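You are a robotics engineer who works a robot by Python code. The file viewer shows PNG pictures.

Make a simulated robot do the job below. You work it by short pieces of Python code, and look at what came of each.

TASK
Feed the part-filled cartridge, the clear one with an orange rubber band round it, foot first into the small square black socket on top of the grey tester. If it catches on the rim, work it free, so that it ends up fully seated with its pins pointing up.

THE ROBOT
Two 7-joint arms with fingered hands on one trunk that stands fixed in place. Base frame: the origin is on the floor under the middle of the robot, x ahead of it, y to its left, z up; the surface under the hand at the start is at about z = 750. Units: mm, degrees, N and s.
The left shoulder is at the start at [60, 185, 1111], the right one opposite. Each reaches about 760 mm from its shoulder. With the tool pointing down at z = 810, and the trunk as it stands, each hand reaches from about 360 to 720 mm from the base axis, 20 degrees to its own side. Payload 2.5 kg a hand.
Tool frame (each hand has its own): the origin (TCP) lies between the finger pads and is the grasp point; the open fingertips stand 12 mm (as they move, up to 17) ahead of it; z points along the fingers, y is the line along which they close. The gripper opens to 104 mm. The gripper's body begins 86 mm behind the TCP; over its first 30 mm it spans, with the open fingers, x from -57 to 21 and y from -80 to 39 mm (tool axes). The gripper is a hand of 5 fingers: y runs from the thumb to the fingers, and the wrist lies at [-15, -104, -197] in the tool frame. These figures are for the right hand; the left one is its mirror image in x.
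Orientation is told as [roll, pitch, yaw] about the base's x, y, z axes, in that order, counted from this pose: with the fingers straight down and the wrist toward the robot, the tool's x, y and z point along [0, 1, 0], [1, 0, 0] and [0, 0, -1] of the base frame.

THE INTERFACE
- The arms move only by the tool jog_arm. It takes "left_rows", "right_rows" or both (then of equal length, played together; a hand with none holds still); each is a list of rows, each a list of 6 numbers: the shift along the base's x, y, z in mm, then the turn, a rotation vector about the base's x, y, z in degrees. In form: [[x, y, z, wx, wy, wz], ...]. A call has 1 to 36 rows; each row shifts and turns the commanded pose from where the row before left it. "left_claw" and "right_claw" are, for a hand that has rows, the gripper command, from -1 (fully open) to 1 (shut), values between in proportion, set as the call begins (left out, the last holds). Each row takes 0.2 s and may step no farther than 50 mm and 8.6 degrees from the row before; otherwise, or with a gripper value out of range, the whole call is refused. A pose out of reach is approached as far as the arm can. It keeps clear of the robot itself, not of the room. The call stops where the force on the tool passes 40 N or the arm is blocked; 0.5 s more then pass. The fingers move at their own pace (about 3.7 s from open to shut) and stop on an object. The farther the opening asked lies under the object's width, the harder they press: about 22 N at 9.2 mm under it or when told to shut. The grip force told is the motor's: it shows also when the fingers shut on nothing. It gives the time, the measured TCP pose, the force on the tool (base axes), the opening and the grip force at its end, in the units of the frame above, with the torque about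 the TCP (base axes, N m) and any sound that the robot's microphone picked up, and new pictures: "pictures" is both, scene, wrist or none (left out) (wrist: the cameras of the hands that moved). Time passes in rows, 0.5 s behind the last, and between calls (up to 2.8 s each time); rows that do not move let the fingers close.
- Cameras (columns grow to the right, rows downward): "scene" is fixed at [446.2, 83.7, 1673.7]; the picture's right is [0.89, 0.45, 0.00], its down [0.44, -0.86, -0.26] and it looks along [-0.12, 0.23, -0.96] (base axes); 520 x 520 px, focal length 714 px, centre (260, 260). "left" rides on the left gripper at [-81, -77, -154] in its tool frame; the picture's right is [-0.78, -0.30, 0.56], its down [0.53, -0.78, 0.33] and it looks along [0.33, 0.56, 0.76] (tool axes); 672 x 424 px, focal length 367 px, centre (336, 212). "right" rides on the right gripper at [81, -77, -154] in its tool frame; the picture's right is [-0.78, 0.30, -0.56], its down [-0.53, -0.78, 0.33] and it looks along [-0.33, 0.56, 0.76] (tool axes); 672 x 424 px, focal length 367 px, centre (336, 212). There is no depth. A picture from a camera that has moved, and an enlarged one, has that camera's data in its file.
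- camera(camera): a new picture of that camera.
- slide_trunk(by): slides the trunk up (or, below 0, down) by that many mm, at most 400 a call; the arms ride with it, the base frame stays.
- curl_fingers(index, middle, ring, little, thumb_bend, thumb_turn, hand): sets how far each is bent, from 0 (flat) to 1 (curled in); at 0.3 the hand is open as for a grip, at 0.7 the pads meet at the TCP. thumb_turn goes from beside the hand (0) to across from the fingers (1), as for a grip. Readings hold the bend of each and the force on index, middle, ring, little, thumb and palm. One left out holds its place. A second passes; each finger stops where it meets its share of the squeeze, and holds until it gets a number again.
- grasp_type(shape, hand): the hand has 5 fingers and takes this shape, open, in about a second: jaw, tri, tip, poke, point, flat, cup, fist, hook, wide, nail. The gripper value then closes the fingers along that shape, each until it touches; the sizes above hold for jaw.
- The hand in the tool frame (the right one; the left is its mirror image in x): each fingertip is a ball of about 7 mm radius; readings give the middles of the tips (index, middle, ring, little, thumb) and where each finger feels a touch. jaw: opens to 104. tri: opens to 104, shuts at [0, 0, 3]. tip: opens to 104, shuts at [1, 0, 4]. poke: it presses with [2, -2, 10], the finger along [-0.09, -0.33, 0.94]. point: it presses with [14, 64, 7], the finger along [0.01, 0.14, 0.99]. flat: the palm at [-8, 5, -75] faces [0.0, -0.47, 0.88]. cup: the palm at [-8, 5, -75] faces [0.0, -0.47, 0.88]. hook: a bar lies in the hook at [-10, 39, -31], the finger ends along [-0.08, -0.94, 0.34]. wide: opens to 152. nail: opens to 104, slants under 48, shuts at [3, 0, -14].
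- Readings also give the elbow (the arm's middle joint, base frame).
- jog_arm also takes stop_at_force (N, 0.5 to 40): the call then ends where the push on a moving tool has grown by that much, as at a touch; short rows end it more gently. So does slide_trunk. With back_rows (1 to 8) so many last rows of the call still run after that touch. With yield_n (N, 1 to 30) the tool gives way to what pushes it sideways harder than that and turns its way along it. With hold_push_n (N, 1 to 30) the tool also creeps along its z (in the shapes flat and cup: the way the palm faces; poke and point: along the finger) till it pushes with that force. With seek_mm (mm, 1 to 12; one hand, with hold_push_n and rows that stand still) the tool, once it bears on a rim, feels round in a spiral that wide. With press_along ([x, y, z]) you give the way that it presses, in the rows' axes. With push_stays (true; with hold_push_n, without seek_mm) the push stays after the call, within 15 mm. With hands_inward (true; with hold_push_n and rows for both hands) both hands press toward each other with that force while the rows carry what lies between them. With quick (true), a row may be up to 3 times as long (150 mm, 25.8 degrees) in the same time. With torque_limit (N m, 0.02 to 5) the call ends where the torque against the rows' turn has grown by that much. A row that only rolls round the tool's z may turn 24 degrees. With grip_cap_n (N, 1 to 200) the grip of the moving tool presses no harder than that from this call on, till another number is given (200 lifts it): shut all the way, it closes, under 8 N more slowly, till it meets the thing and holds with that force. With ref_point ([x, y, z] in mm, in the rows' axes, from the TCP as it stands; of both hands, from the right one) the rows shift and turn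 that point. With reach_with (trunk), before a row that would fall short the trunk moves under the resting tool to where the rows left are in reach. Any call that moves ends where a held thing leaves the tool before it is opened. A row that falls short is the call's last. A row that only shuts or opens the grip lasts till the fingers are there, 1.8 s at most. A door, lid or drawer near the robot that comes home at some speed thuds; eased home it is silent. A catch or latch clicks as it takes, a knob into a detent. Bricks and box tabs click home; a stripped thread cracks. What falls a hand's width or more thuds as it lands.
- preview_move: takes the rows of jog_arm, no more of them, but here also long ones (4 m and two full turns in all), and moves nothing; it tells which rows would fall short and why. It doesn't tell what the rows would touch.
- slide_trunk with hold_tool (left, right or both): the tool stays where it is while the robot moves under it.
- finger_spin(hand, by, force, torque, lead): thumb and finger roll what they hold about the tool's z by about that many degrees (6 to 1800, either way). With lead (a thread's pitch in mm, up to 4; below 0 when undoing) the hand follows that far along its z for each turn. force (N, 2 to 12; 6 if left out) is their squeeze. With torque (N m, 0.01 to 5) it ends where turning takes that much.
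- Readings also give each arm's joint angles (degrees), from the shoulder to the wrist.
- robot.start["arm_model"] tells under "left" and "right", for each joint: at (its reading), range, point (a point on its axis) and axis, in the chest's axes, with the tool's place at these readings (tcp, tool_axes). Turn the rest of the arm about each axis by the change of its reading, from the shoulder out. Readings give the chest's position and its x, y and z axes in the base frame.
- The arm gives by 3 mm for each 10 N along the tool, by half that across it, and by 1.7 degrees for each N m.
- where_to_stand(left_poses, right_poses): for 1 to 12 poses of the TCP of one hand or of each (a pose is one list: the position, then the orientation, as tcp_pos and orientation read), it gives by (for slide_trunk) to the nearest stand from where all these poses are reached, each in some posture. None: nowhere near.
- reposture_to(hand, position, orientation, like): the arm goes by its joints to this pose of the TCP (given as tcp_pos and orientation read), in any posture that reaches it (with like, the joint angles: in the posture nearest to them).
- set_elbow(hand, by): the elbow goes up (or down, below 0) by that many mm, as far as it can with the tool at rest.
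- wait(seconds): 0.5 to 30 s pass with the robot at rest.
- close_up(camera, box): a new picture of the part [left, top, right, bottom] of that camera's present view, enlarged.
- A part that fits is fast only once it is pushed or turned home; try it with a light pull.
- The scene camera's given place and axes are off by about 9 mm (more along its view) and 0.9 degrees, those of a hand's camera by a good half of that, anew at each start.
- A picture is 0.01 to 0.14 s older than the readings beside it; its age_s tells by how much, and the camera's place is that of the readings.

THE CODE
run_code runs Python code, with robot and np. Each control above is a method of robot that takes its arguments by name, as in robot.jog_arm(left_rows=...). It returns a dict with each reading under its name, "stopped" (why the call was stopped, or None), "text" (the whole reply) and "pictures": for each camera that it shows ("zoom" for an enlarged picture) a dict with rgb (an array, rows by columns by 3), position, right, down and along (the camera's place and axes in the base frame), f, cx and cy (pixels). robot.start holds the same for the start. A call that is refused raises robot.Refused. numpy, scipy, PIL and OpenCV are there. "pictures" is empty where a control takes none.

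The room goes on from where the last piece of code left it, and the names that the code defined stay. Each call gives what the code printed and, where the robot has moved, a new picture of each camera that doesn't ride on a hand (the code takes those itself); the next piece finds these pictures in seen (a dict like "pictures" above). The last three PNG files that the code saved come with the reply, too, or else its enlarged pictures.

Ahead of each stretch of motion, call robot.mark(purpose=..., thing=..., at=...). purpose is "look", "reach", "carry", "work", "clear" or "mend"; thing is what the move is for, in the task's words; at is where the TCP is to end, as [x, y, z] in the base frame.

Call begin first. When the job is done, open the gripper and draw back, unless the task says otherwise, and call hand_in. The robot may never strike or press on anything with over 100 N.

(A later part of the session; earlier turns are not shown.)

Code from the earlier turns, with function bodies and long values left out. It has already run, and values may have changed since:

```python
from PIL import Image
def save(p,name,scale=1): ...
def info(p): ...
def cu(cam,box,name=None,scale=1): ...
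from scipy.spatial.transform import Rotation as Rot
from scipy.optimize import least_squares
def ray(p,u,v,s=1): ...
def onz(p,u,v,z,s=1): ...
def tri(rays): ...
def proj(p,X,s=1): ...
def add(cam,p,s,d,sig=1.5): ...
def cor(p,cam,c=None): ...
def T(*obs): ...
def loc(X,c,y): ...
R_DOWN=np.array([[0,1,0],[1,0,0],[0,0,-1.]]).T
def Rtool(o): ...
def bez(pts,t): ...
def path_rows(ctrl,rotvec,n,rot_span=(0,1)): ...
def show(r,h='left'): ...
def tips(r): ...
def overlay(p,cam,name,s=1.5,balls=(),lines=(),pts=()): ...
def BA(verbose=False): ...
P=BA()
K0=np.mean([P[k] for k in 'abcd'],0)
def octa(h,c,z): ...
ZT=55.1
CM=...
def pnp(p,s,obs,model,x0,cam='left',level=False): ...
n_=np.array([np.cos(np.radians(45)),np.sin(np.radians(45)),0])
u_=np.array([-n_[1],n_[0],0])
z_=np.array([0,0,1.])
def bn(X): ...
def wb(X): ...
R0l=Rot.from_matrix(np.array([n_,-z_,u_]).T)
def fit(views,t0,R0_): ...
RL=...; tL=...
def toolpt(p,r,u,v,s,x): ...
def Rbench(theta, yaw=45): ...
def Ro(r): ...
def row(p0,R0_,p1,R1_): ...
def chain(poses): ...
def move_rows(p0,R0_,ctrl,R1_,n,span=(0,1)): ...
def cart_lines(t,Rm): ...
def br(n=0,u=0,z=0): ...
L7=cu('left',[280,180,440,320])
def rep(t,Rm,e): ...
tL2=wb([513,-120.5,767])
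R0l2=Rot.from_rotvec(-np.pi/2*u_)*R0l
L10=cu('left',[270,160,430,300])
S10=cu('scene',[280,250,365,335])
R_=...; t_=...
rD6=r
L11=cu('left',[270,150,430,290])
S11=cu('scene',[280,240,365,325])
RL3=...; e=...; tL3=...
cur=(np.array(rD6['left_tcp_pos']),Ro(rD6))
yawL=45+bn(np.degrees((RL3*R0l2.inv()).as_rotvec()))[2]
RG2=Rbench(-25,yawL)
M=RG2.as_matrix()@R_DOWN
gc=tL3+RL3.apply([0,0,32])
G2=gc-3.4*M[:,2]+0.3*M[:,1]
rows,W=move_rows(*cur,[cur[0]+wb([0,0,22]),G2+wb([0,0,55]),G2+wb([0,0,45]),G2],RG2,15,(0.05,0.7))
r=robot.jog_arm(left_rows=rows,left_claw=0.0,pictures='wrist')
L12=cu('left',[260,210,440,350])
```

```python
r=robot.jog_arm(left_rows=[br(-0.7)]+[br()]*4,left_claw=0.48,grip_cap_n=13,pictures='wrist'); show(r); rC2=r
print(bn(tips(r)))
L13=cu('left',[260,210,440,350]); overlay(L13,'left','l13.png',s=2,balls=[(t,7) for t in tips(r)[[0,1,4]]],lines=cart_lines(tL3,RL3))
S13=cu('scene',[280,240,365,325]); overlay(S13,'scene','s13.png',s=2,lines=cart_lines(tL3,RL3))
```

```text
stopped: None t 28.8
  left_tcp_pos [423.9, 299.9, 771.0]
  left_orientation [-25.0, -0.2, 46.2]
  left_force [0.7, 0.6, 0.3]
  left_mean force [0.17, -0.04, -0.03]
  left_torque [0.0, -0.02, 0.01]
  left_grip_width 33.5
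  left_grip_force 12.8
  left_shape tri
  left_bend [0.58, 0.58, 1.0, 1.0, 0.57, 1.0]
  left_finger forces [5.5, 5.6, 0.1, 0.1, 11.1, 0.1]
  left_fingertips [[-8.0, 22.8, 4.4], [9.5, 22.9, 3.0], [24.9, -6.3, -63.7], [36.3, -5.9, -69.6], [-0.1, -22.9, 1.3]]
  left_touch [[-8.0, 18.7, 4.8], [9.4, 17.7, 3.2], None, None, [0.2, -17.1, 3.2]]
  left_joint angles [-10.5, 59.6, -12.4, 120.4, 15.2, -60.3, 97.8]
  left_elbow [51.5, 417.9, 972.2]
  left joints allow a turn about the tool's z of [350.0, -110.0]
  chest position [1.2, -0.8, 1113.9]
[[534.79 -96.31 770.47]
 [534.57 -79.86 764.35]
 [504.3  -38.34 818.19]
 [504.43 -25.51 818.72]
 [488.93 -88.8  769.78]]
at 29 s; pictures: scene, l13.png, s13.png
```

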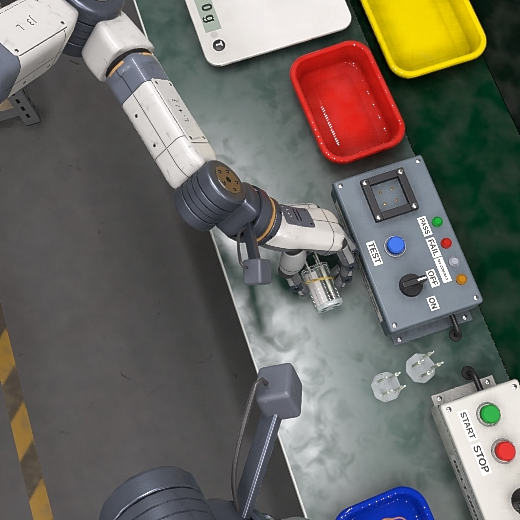

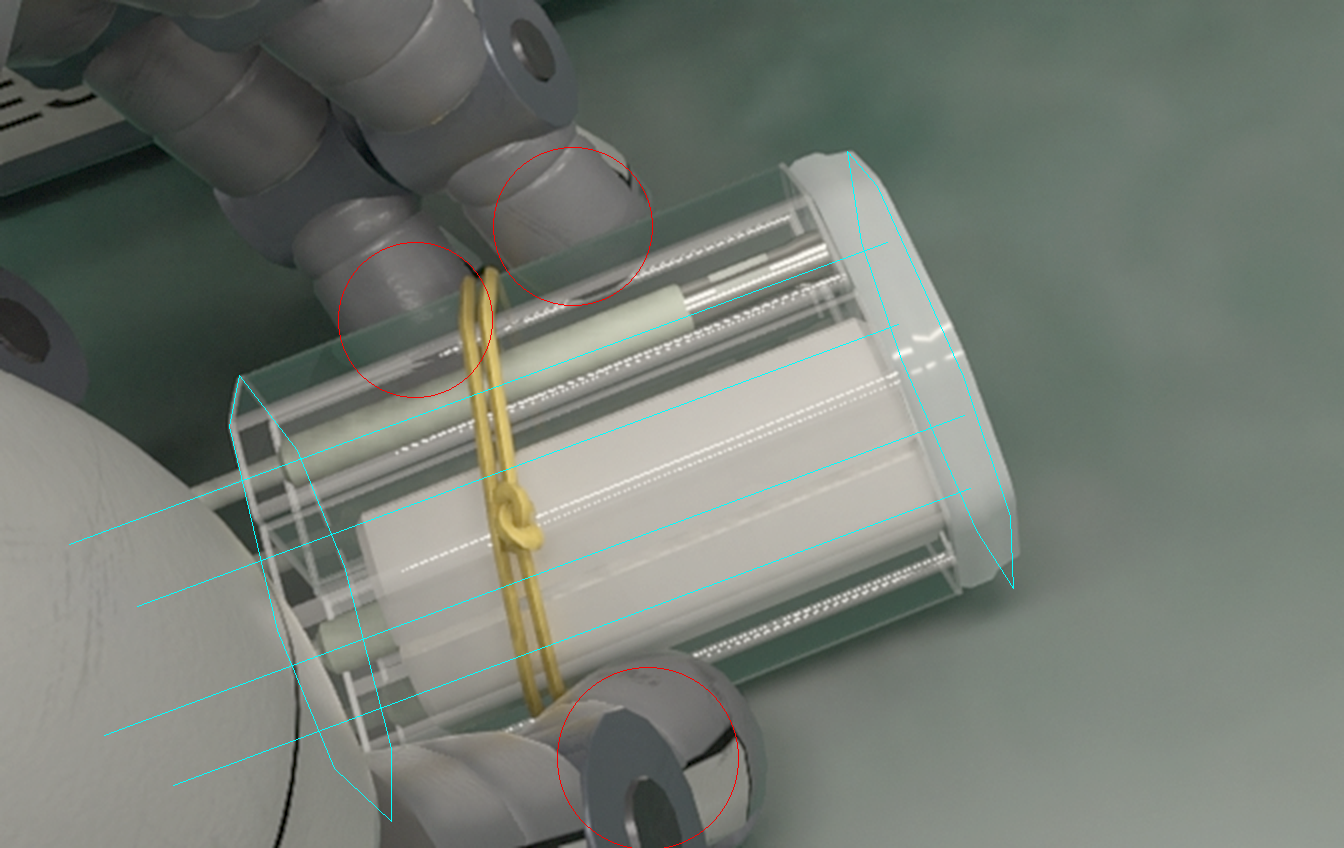

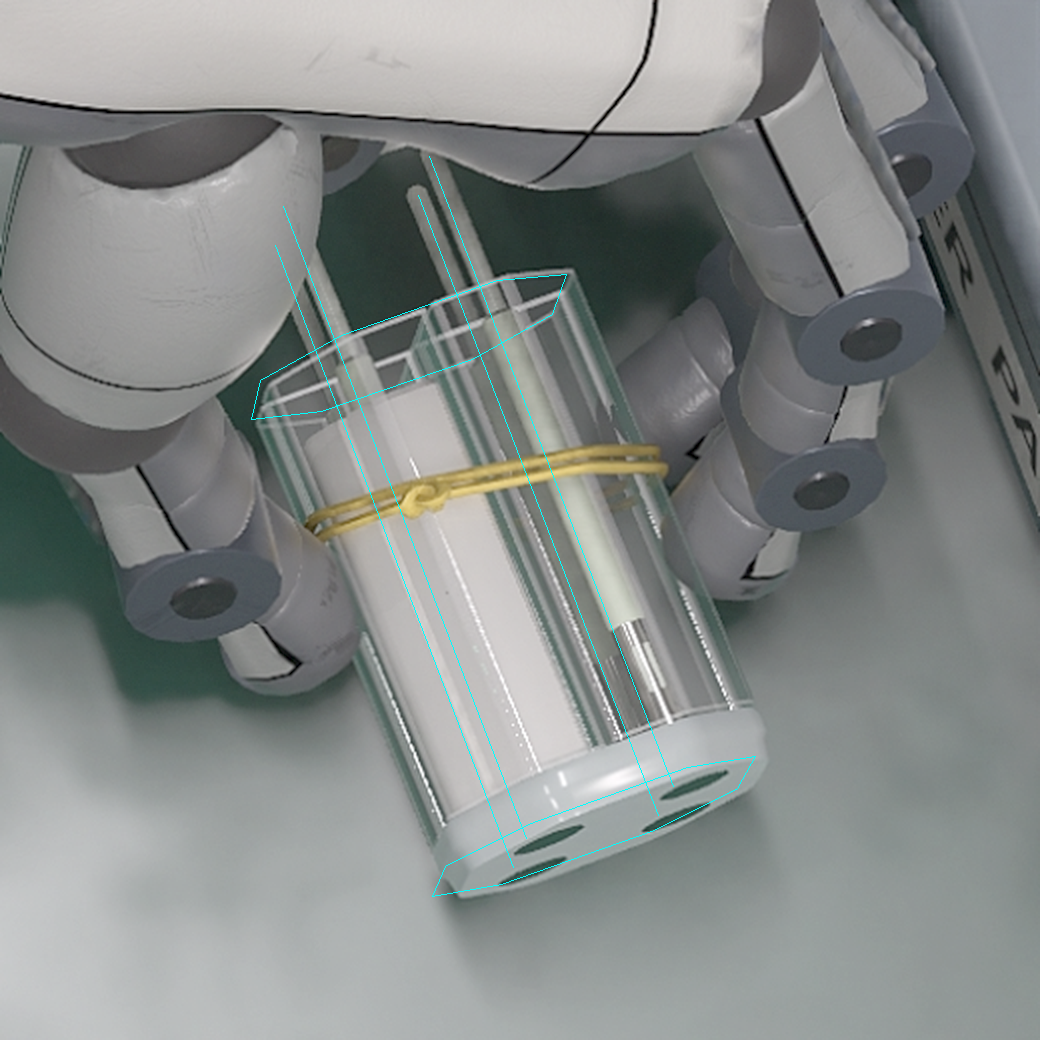

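```python
robot.mark(purpose='carry',thing='part-filled cartridge to the square black socket',at=wb([630,-11.6,850]).round(1).tolist())
rows=[br(-0.3,0,0.8),br(-0.6,0,1.7),br(-0.9,0,2.5),br(-1,0,2.8),br(-0.9,0,2.5),br(-0.6,0,1.7)]
r=robot.jog_arm(left_rows=rows,pictures='wrist'); show(r); rU=r
L14=cu('left',[260,210,440,350]); overlay(L14,'left','l14.png',s=2)
def g(p): 
    a=p['rgb'].astype(float).mean(2); return (255*(a/a.max())**0.7)
def cmp(a,b,name): Image.fromarray(np.stack([g(a),g(b),g(b)],-1).astype(np.uint8)).resize((1344,848),Image.LANCZOS).save(name)
cmp(L13,L14,'cmp.png')
```

```text
stopped: None t 30.3
  left_tcp_pos [420.0, 297.0, 782.1]
  left_orientation [-25.0, -0.3, 46.2]
  left_force [1.1, 0.8, 0.4]
  left_torque [-0.03, 0.01, 0.02]
  left_grip_width 33.0
  left_grip_force 13.6
  left_shape tri
  left_bend [0.58, 0.58, 1.0, 1.0, 0.58, 1.0]
  left_finger forces [5.4, 5.9, 0.1, 0.0, 11.3, 0.1]
  left_fingertips [[-8.0, 22.8, 4.4], [9.5, 22.9, 3.0], [25.2, -5.3, -64.8], [36.8, -5.7, -70.8], [1.5, -22.7, 2.5]]
  left_touch [[-7.7, 17.7, 4.3], [8.8, 17.6, 3.2], None, None, [0.6, -17.2, 2.0]]
  left_joint angles [-11.4, 60.9, -10.9, 123.1, 16.3, -62.2, 98.4]
  left_elbow [54.8, 420.2, 976.3]
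  left joints allow a turn about the tool's z of [350.0, -100.0]
  chest position [1.2, -0.8, 1113.9]
at 30 s; pictures: scene, l14.png, cmp.png
```

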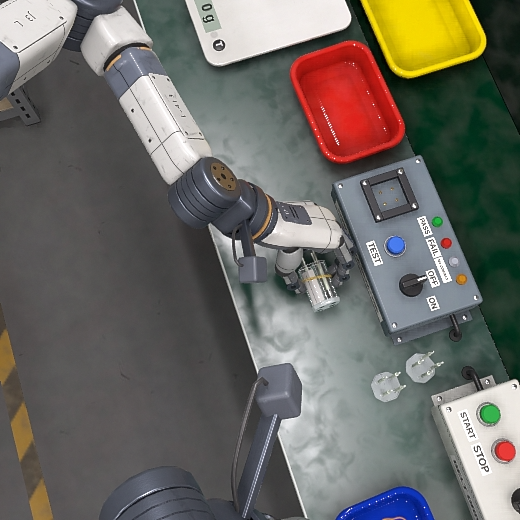

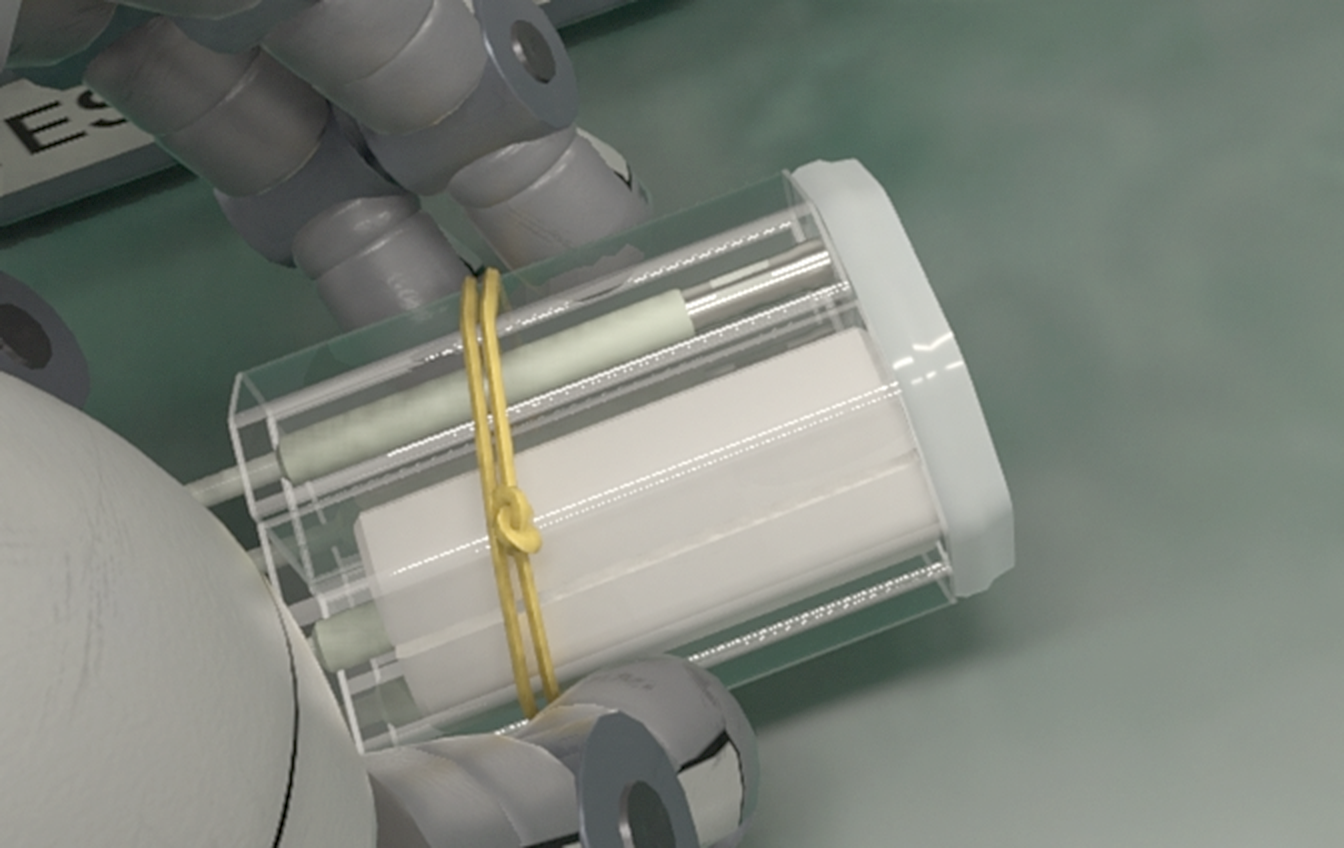

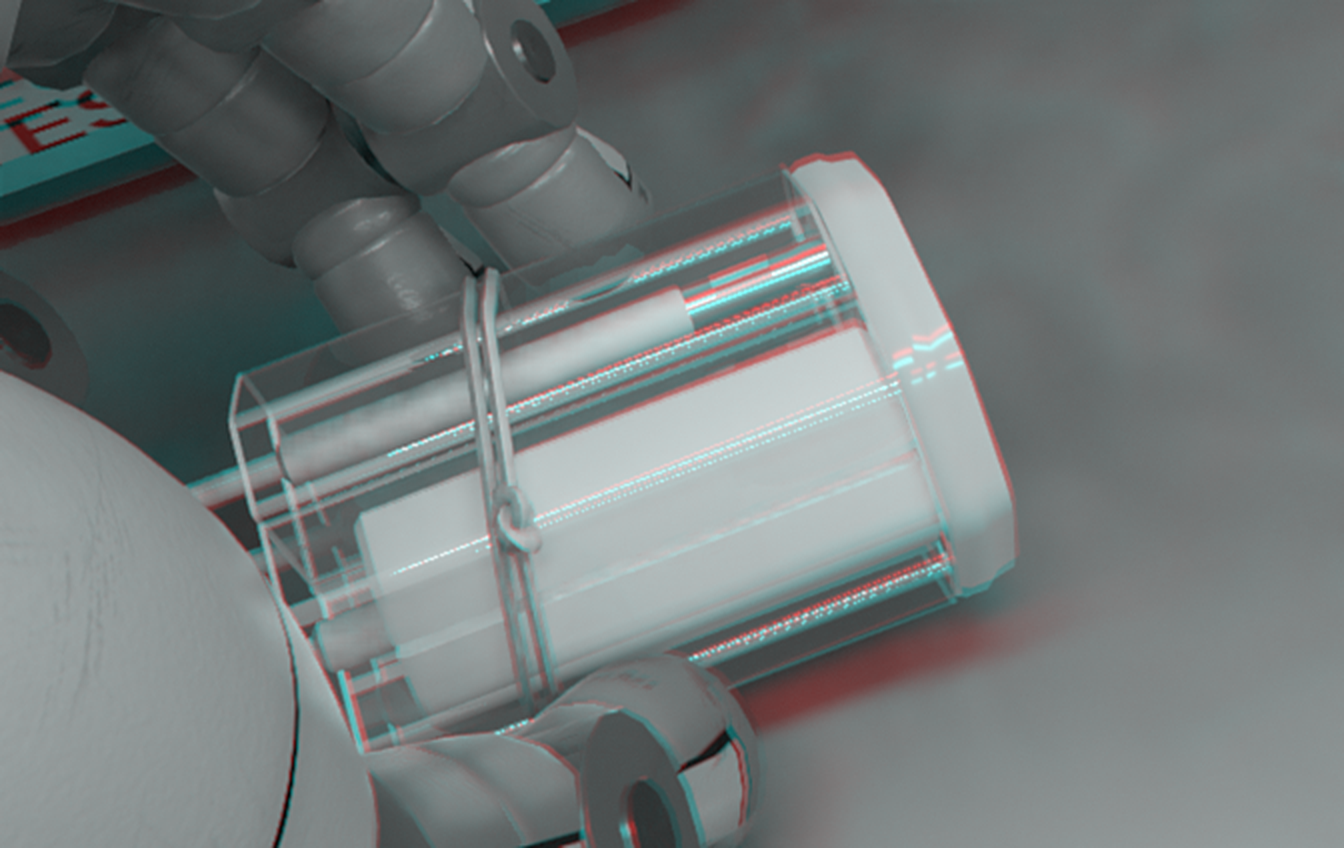

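```python
r=robot.wait(seconds=2); show(r); rU=r
L15=cu('left',[260,210,440,350]); cmp(L14,L15,'cmp.png'); overlay(L15,'left','l15.png',s=2)
S15=cu('scene',[280,240,365,325]); overlay(S15,'scene','s15.png',s=2)
```

```text
stopped: None t 32.3
  left_tcp_pos [420.0, 296.9, 781.9]
  left_orientation [-25.0, -0.2, 46.2]
  left_force [0.1, -0.5, 0.4]
  left_mean force [-0.22, 0.03, -0.25]
  left_torque [-0.05, -0.01, 0.0]
  left_grip_width 33.0
  left_grip_force 12.7
  left_shape tri
  left_bend [0.58, 0.58, 1.0, 1.0, 0.58, 1.0]
  left_finger forces [5.4, 5.9, 0.0, 0.0, 11.2, 0.0]
  left_fingertips [[-8.0, 22.8, 4.4], [9.5, 22.9, 3.0], [25.2, -5.3, -64.8], [36.8, -5.7, -70.8], [1.5, -22.7, 2.5]]
  left_touch [[-8.4, 18.3, 4.3], [9.5, 18.7, 3.1], None, None, [1.6, -17.1, 3.0]]
  left_joint angles [-11.3, 60.9, -10.9, 123.0, 16.3, -62.2, 98.4]
  left_elbow [54.8, 420.2, 976.3]
  chest position [1.2, -0.8, 1113.9]
at 32 s; pictures: scene, cmp.png, l15.png, s15.png
```

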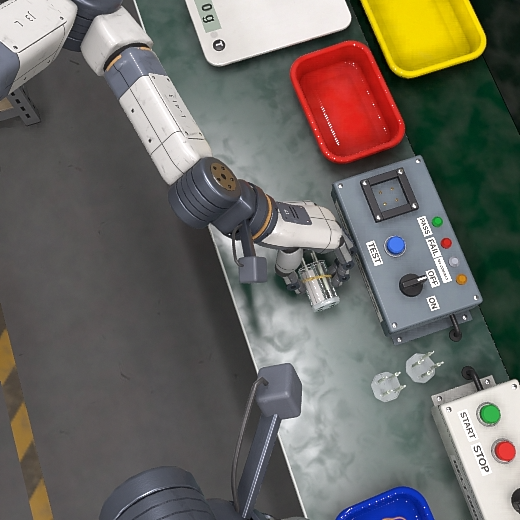

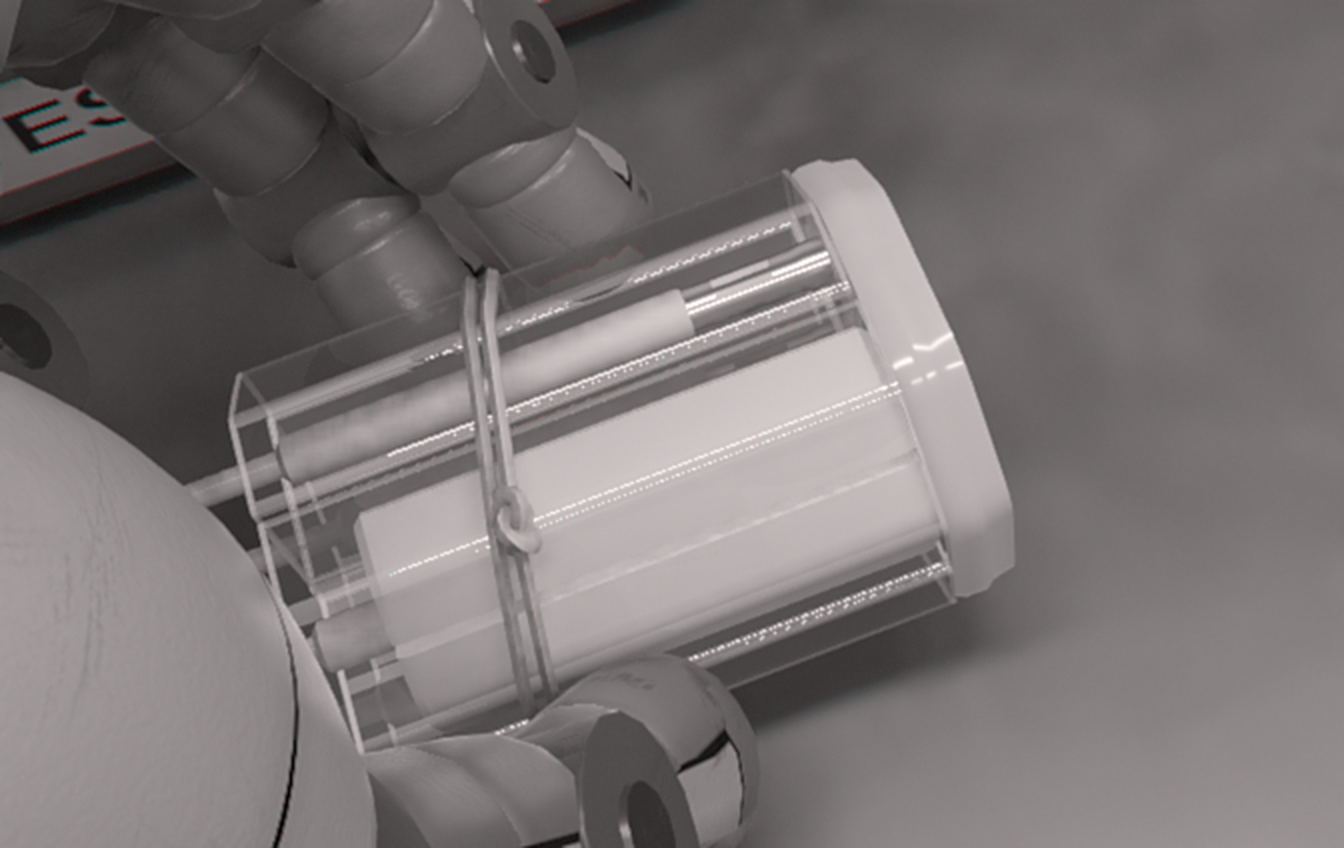

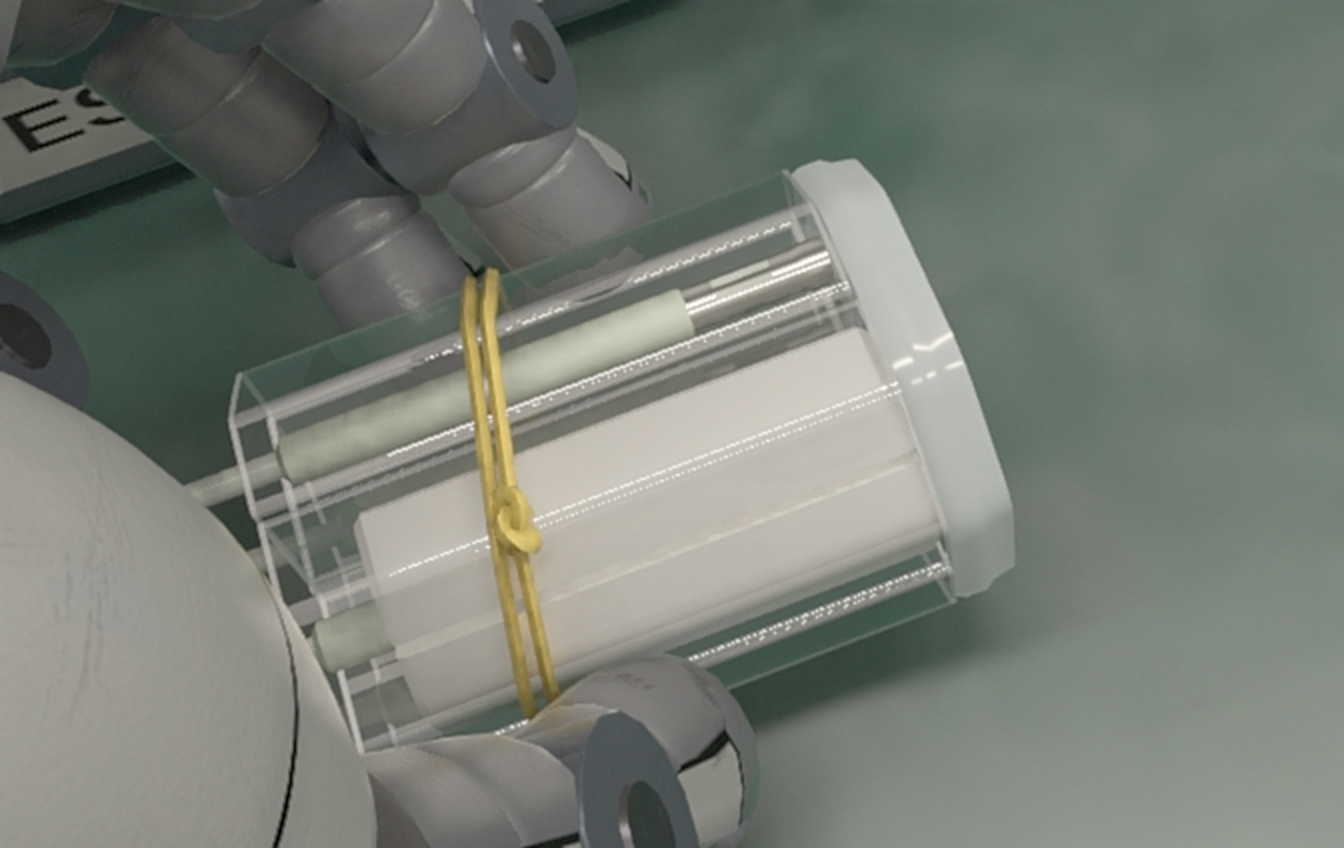

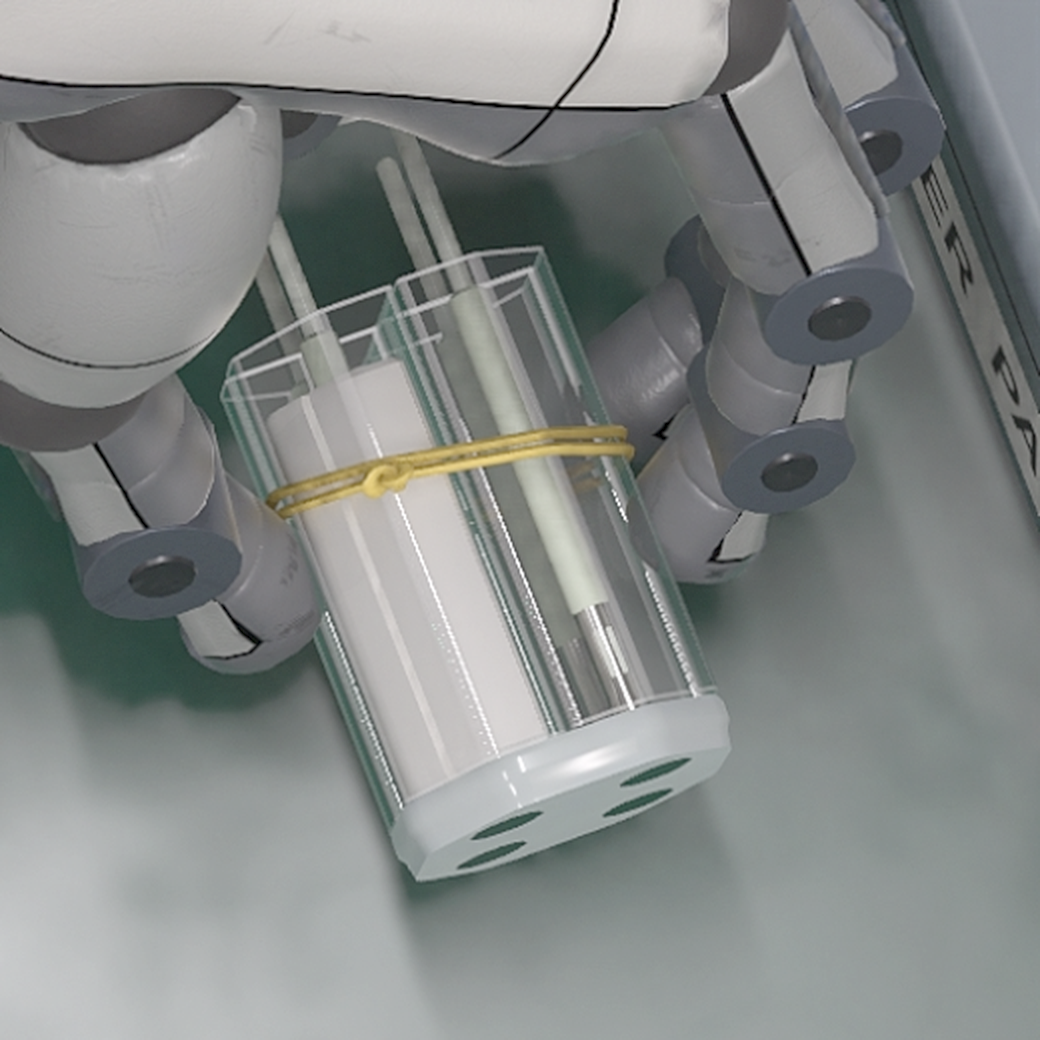

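```python
CM['s0']=(17.3,0,ZT)
tU,RU,e=fit([('scene',S15,2,{'hB':(656,771),'hA':(637,803),'hD':(507,825),'hC':(491,855),'A':(386,166),'o1':(541,251),'o0':(470,257),'o7':(313,313),'o6':(234,364),'o5':(224,397)}),
             ('left',L15,2,{'o1':(241,374),'o0':(232,424),'s0':(258,518),'o7':(301,613),'o6':(360,748)})],tL3+[0,0,11],RL3); rep(tU,RU,e)
cur=(np.array(rU['left_tcp_pos']),Ro(rU))
Rup=Rot.from_matrix(np.array([-n_,-u_,z_]).T)   # model x toward the robot, pins up
print(np.linalg.det(Rup.as_matrix()))
dR=Rup*RU.inv(); RH2=dR*cur[1]; print(RH2.as_euler('xyz',degrees=True),np.degrees(dR.magnitude()))
H2=np.array([K0[0],K0[1],813])+dR.apply(cur[0]-tU); print(bn(H2))
N=26; span=(0.10,0.80)
rows3,W=move_rows(*cur,[cur[0]+wb([-25,0,95]),wb([520,-40,880]),H2+wb([-5,0,45]),H2],RH2,N,span)
# smooth rotation profile in time
tt=np.clip((np.linspace(0,1,N+1)-0.13)/(0.85-0.13),0,1); a=(1-np.cos(np.pi*tt))/2
rows3=np.array(rows3); rows3[:,3:]=np.outer(np.diff(a),np.degrees(dR.as_rotvec())); print('max turn/row',np.linalg.norm(rows3[:,3:],axis=1).max())
for i in range(N+1):
    Ri=Rot.from_rotvec(dR.as_rotvec()*a[i]); M=(Ri*cur[1]).as_matrix()@R_DOWN
    f=lambda p:bn(W[i]+M@np.array(p)).round(0)
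    print(i,'tcp',bn(W[i]).round(0),'foot',bn(W[i]+Ri.apply(tU-cur[0])).round(0),'cam',f([-86,-85,-165]),'wrist',f([15,-104,-197]),'PIP',f([-15,58,-30]))
rows3=rows3.round(3).tolist()
print(robot.preview_move(left_rows=rows3+[br(z=-21),br(-30,0,30),br(-60,0,70)])['text'])
```

```text
foot [ 510.11 -119.87  774.99] rot vs flat (n,u,z) [  2.87 -89.88   0.32] rms 4.67
0.9999999999999999
[ 63.37   0.82 -45.3 ] 120.3132123326145
[627.15  -9.6  846.1 ]
max turn/row 10.075468318252543
0 tcp [507. -87. 782.] foot [ 510. -120.  775.] cam [421. -97. 967.] wrist [400.   8. 954.] PIP [565. -87. 816.]
1 tcp [507. -87. 783.] foot [ 510. -120.  776.] cam [421. -97. 968.] wrist [400.   8. 955.] PIP [565. -87. 816.]
2 tcp [506. -87. 785.] foot [ 509. -120.  778.] cam [421. -97. 971.] wrist [399.   8. 957.] PIP [564. -87. 819.]
3 tcp [505. -87. 789.] foot [ 508. -120.  782.] cam [420. -97. 975.] wrist [399.   8. 961.] PIP [563. -87. 823.]
4 tcp [504. -87. 795.] foot [ 507. -120.  788.] cam [418. -97. 980.] wrist [397.   8. 966.] PIP [562. -87. 829.]
5 tcp [502. -86. 802.] foot [ 505. -119.  794.] cam [413. -98. 985.] wrist [394.   7. 973.] PIP [560. -88. 837.]
6 tcp [501. -85. 810.] foot [ 503. -118.  801.] cam [ 405. -100.  990.] wrist [391.   6. 981.] PIP [557. -90. 847.]
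7 tcp [500. -84. 820.] foot [ 501. -116.  809.] cam [ 394. -102.  994.] wrist [386.   5. 990.] PIP [554. -93. 859.]
8 tcp [501. -81. 830.] foot [ 500. -112.  818.] cam [ 383. -103.  996.] wrist [381.   4. 999.] PIP [551. -97. 872.]
9 tcp [502. -77. 841.] foot [ 500. -107.  826.] cam [ 371. -101.  996.] wrist [ 377.    5. 1007.] PIP [ 548. -100.  885.]
10 tcp [507. -71. 852.] foot [503. -99. 834.] cam [360. -96. 992.] wrist [ 375.    8. 1014.] PIP [ 546. -102.  896.]
11 tcp [514. -64. 860.] foot [510. -90. 840.] cam [353. -87. 985.] wrist [ 376.   13. 1017.] PIP [ 546. -103.  905.]
12 tcp [523. -57. 867.] foot [518. -81. 843.] cam [349. -74. 973.] wrist [ 378.   20. 1018.] PIP [ 547. -103.  910.]
13 tcp [534. -50. 872.] foot [529. -70. 845.] cam [349. -58. 959.] wrist [ 382.   27. 1016.] PIP [ 548. -102.  912.]
14 tcp [546. -43. 875.] foot [542. -60. 846.] cam [353. -39. 943.] wrist [ 388.   36. 1012.] PIP [ 551. -100.  910.]
15 tcp [558. -37. 876.] foot [555. -51. 846.] cam [361. -19. 927.] wrist [ 396.   46. 1006.] PIP [554. -96. 906.]
16 tcp [570. -31. 877.] foot [568. -42. 845.] cam [371.   1. 912.] wrist [ 405.   55. 1000.] PIP [558. -92. 900.]
17 tcp [581. -26. 876.] foot [582. -34. 843.] cam [384.  21. 899.] wrist [414.  65. 993.] PIP [562. -87. 893.]
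18 tcp [592. -21. 874.] foot [594. -27. 841.] cam [397.  39. 888.] wrist [424.  73. 986.] PIP [568. -82. 885.]
19 tcp [602. -17. 871.] foot [606. -22. 838.] cam [410.  53. 878.] wrist [433.  81. 980.] PIP [573. -78. 878.]
20 tcp [611. -14. 868.] foot [616. -17. 835.] cam [422.  65. 870.] wrist [442.  86. 973.] PIP [579. -73. 870.]
21 tcp [618. -12. 863.] foot [623. -14. 830.] cam [431.  72. 862.] wrist [449.  91. 967.] PIP [584. -70. 863.]
22 tcp [622. -11. 858.] foot [628. -13. 825.] cam [437.  75. 856.] wrist [454.  93. 961.] PIP [589. -68. 857.]
23 tcp [625. -10. 853.] foot [631. -12. 820.] cam [440.  76. 852.] wrist [456.  93. 956.] PIP [591. -68. 852.]
24 tcp [627. -10. 849.] foot [633. -12. 816.] cam [441.  76. 848.] wrist [458.  94. 953.] PIP [593. -67. 849.]
25 tcp [627. -10. 847.] foot [633. -12. 814.] cam [441.  76. 845.] wrist [458.  94. 950.] PIP [593. -67. 846.]
26 tcp [627. -10. 846.] foot [633. -12. 813.] cam [442.  76. 844.] wrist [458.  94. 949.] PIP [593. -67. 845.]
every row is in reach
left fingertips at the last pose, as now bent (base frame): [[403.0, 357.0, 916.0], [408.0, 361.0, 931.0], [351.0, 343.0, 977.0], [351.0, 343.0, 990.0], [372.0, 391.0, 926.0]]
at 32 s; pictures: scene
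```

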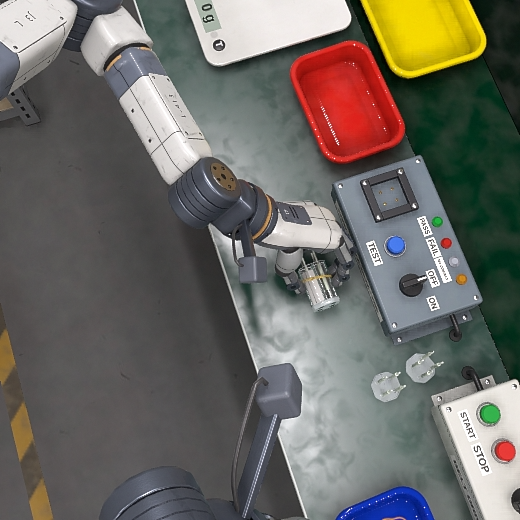

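```python
def fit2(views,t0,R0_,sig=1.5):
    # as fit, but the hand's pose reading may be off by about 1 mm
    def res(x):
        Rm=Rot.from_rotvec(np.radians(x[3:6]))*R0_; r=[]
        for c,p,s,obs in views:
            ks=list(obs); X=Rm.apply(np.array([CM[k] for k in ks],float))+x[:3]+(x[6:] if c=='left' else 0)
            r+=list((proj(cor(p,c),X,s)-np.array([obs[k] for k in ks])).ravel()/sig)
        return np.r_[r,x[6:]/1.0]
    sol=least_squares(res,np.r_[t0,np.zeros(6)]); sd=np.sqrt(np.diag(np.linalg.inv(sol.jac.T@sol.jac)))
    return sol.x[:3],Rot.from_rotvec(np.radians(sol.x[3:6]))*R0_,np.sqrt(np.mean(sol.fun**2)),sol.x[6:],sd
tU,RU,e,off,sd=fit2([('scene',S15,2,{'hB':(656,771),'hA':(637,803),'hD':(507,825),'hC':(491,855),'A':(386,166),'o1':(541,251),'o0':(470,257),'o7':(313,313),'o6':(234,364),'o5':(224,397)}),
             ('left',L15,2,{'o1':(241,374),'o0':(232,424),'s0':(258,518),'o7':(301,613),'o6':(360,748)})],tL3+[0,0,11],RL3); rep(tU,RU,e); print(off,sd)
tUh=0.5*(tU+off)+0.5*wb([508.2,-120.8,777.8])
dR=Rup*RU.inv(); RH2=dR*cur[1]; H2=np.array([K0[0],K0[1],813])+dR.apply(cur[0]-tUh); print(RH2.as_euler('xyz',degrees=True),bn(H2))
assert abs(H2[2]-846)<3
N=33
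rows3,W=move_rows(*cur,[cur[0]+wb([-25,0,95]),wb([520,-40,880]),H2+wb([-5,0,45]),H2],RH2,N)
tt=np.clip((np.linspace(0,1,N+1)-0.13)/(0.85-0.13),0,1); a=(1-np.cos(np.pi*tt))/2
rows3=np.array(rows3); rows3[:,3:]=np.outer(np.diff(a),np.degrees(dR.as_rotvec()))
robot.mark(purpose='carry',thing='part-filled cartridge to the square black socket',at=H2.round(1).tolist())
r=robot.jog_arm(left_rows=rows3.round(3).tolist(),pictures='wrist'); show(r); rH2=r
L16w=r['pictures']['left']; overlay(L16w,'left','l16w.png')
L16=cu('left',[280,190,480,350]); overlay(L16,'left','l16.png',s=2,pts=[P[k] for k in 'abcd'])
S16=cu('scene',[350,140,435,225]); overlay(S16,'scene','s16.png',s=2)
```

```text
foot [ 509.76 -120.31  777.31] rot vs flat (n,u,z) [  2.79 -89.92   0.37] rms 2.91
[ 0.02  0.73 -2.7 ] [0.07 0.25 0.99 0.26 0.25 0.1  0.16 0.3  0.83]
[ 63.46   0.8  -45.26] [628.33 -10.46 846.46]
stopped: None t 39.4
  left_tcp_pos [451.9, 437.2, 846.5]
  left_orientation [63.2, 0.8, -44.8]
  left_force [-0.8, -0.5, 0.6]
  left_torque [0.03, -0.03, 0.03]
  left_grip_width 33.0
  left_grip_force 13.2
  left_shape tri
  left_bend [0.58, 0.58, 1.0, 1.0, 0.58, 1.0]
  left_finger forces [5.4, 5.8, 0.1, 0.0, 11.3, 0.0]
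  left_fingertips [[-8.0, 22.8, 4.4], [9.5, 22.9, 3.0], [25.2, -5.3, -64.8], [36.8, -5.7, -70.8], [1.5, -22.7, 2.5]]
  left_touch [[-7.5, 18.2, 3.5], [9.4, 18.0, 3.0], None, None, [0.9, -17.2, 2.5]]
  left_joint angles [-18.5, 98.5, -26.2, 112.6, -41.7, -34.7, 64.6]
  left_elbow [87.4, 452.2, 1135.5]
  left joints allow a turn about the tool's z of [60.0, -360.0]
  chest position [-0.4, 0.6, 1110.2]
at 39 s; pictures: scene, l16w.png, l16.png, s16.png
```

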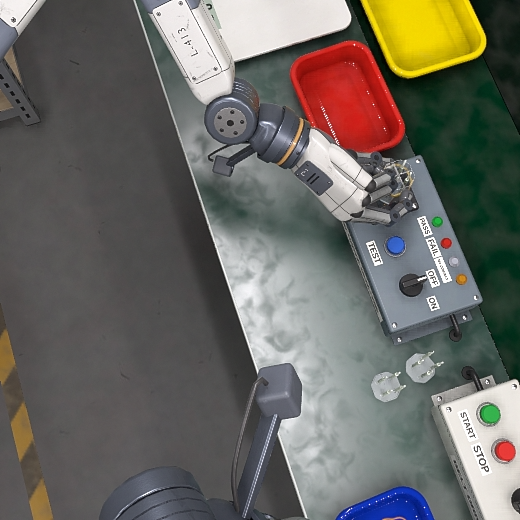

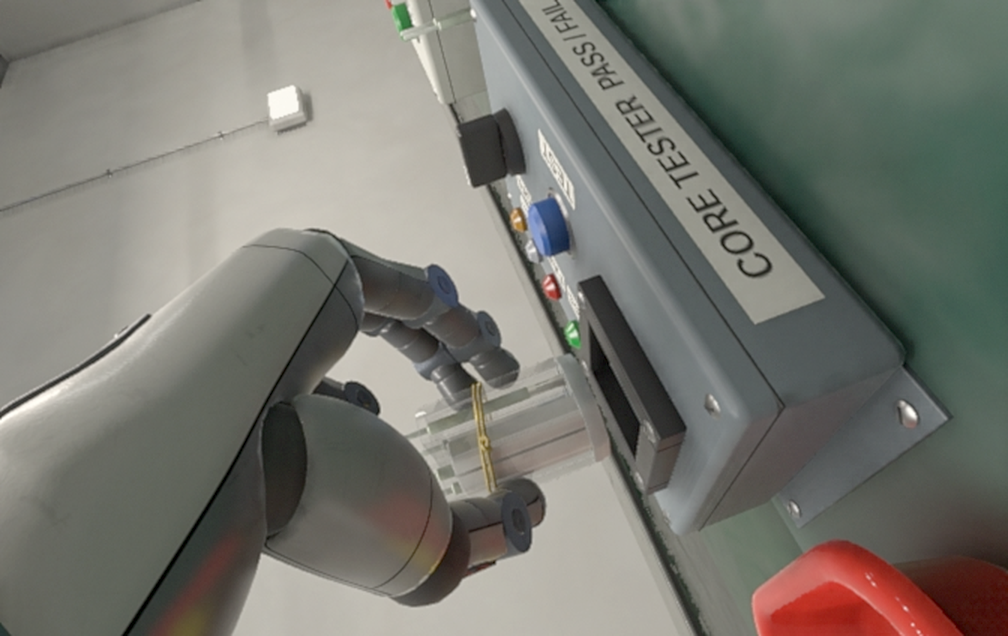

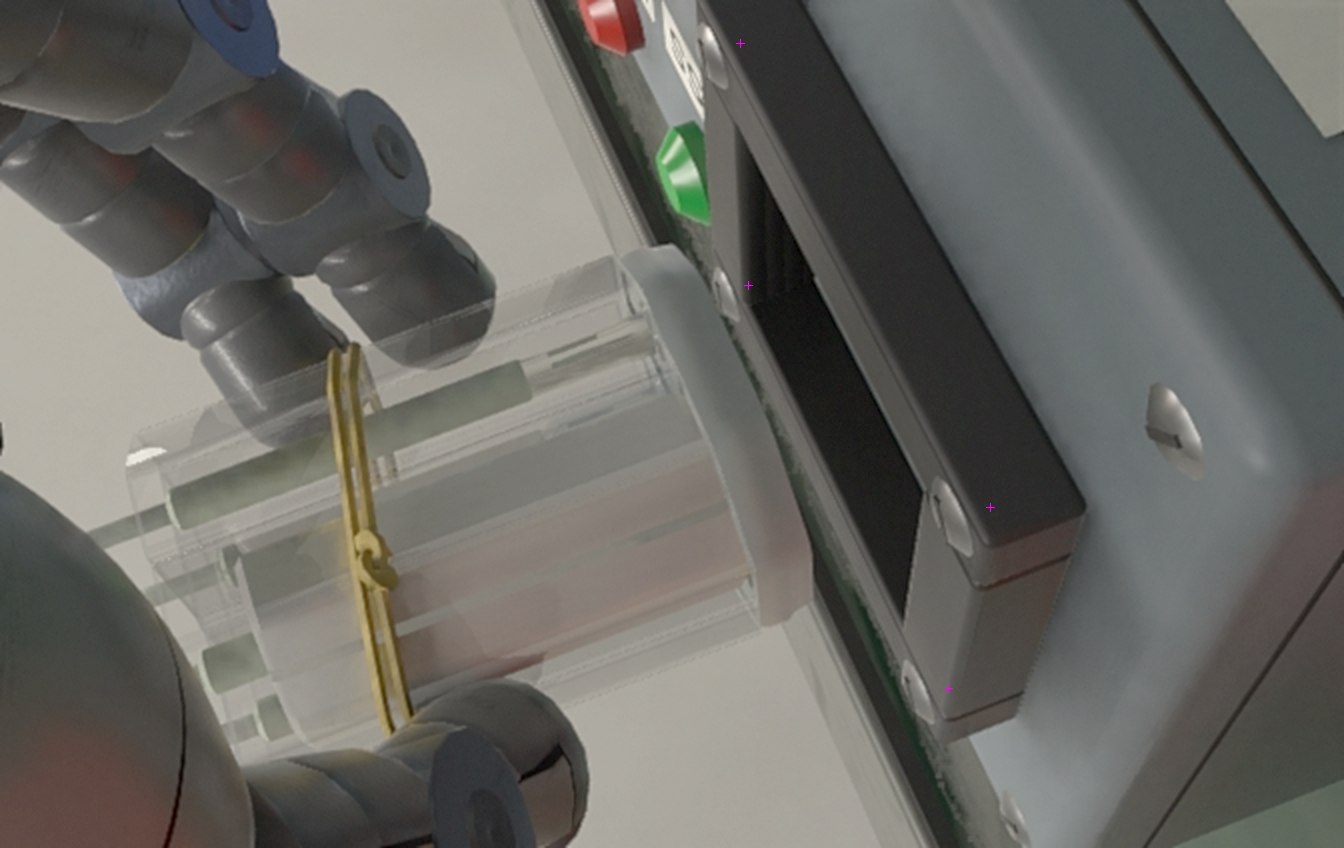

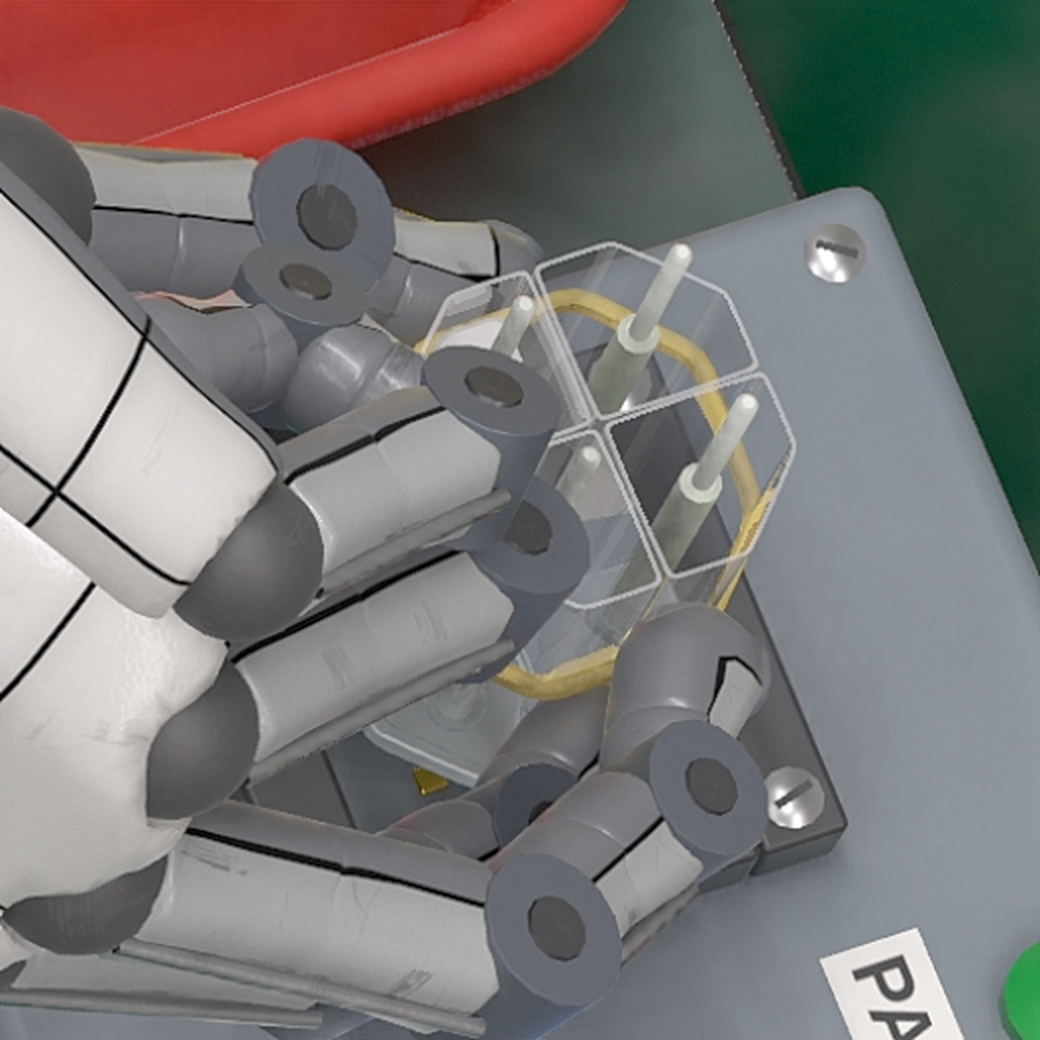

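```python
L17=cu('left',[260,210,440,350]); cmp(L15,L17,'cmp.png')
L18=cu('left',[375,170,495,360]); overlay(L18,'left','l18.png',s=2.5)
print({k:proj(cor(S16,'scene'),P[k],2) for k in ['a','t2','g2']})
# foot thickness from an earlier side view
t7,R7,e=fit([('left',L7,2,{'hD':(668,197),'hB':(750,249),'hC':(729,331),'hA':(810,379),'D':(137,565),'A':(273,724)})],tL,RL)
for zz in(3,4,5,6): print(zz,proj(cor(L7,'left'),R7.apply(octa(17.3,8.75,zz))+t7,2).round(0).tolist())
```

```text
{'a': array([791.45, 797.2 ]), 't2': array([833.73, 254.19]), 'g2': array([430.19, 777.88])}
3 [[697.0, 199.0], [765.0, 287.0], [829.0, 423.0], [823.0, 473.0], [736.0, 427.0], [656.0, 325.0], [592.0, 177.0], [610.0, 141.0], [697.0, 199.0]]
4 [[690.0, 204.0], [758.0, 292.0], [821.0, 428.0], [815.0, 478.0], [727.0, 433.0], [647.0, 331.0], [584.0, 183.0], [602.0, 147.0], [690.0, 204.0]]
5 [[682.0, 209.0], [750.0, 297.0], [813.0, 433.0], [807.0, 483.0], [719.0, 439.0], [638.0, 337.0], [576.0, 189.0], [594.0, 152.0], [682.0, 209.0]]
6 [[675.0, 215.0], [743.0, 302.0], [805.0, 438.0], [798.0, 489.0], [710.0, 444.0], [630.0, 343.0], [568.0, 195.0], [586.0, 158.0], [675.0, 215.0]]
at 39 s; pictures: cmp.png, l18.png
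```

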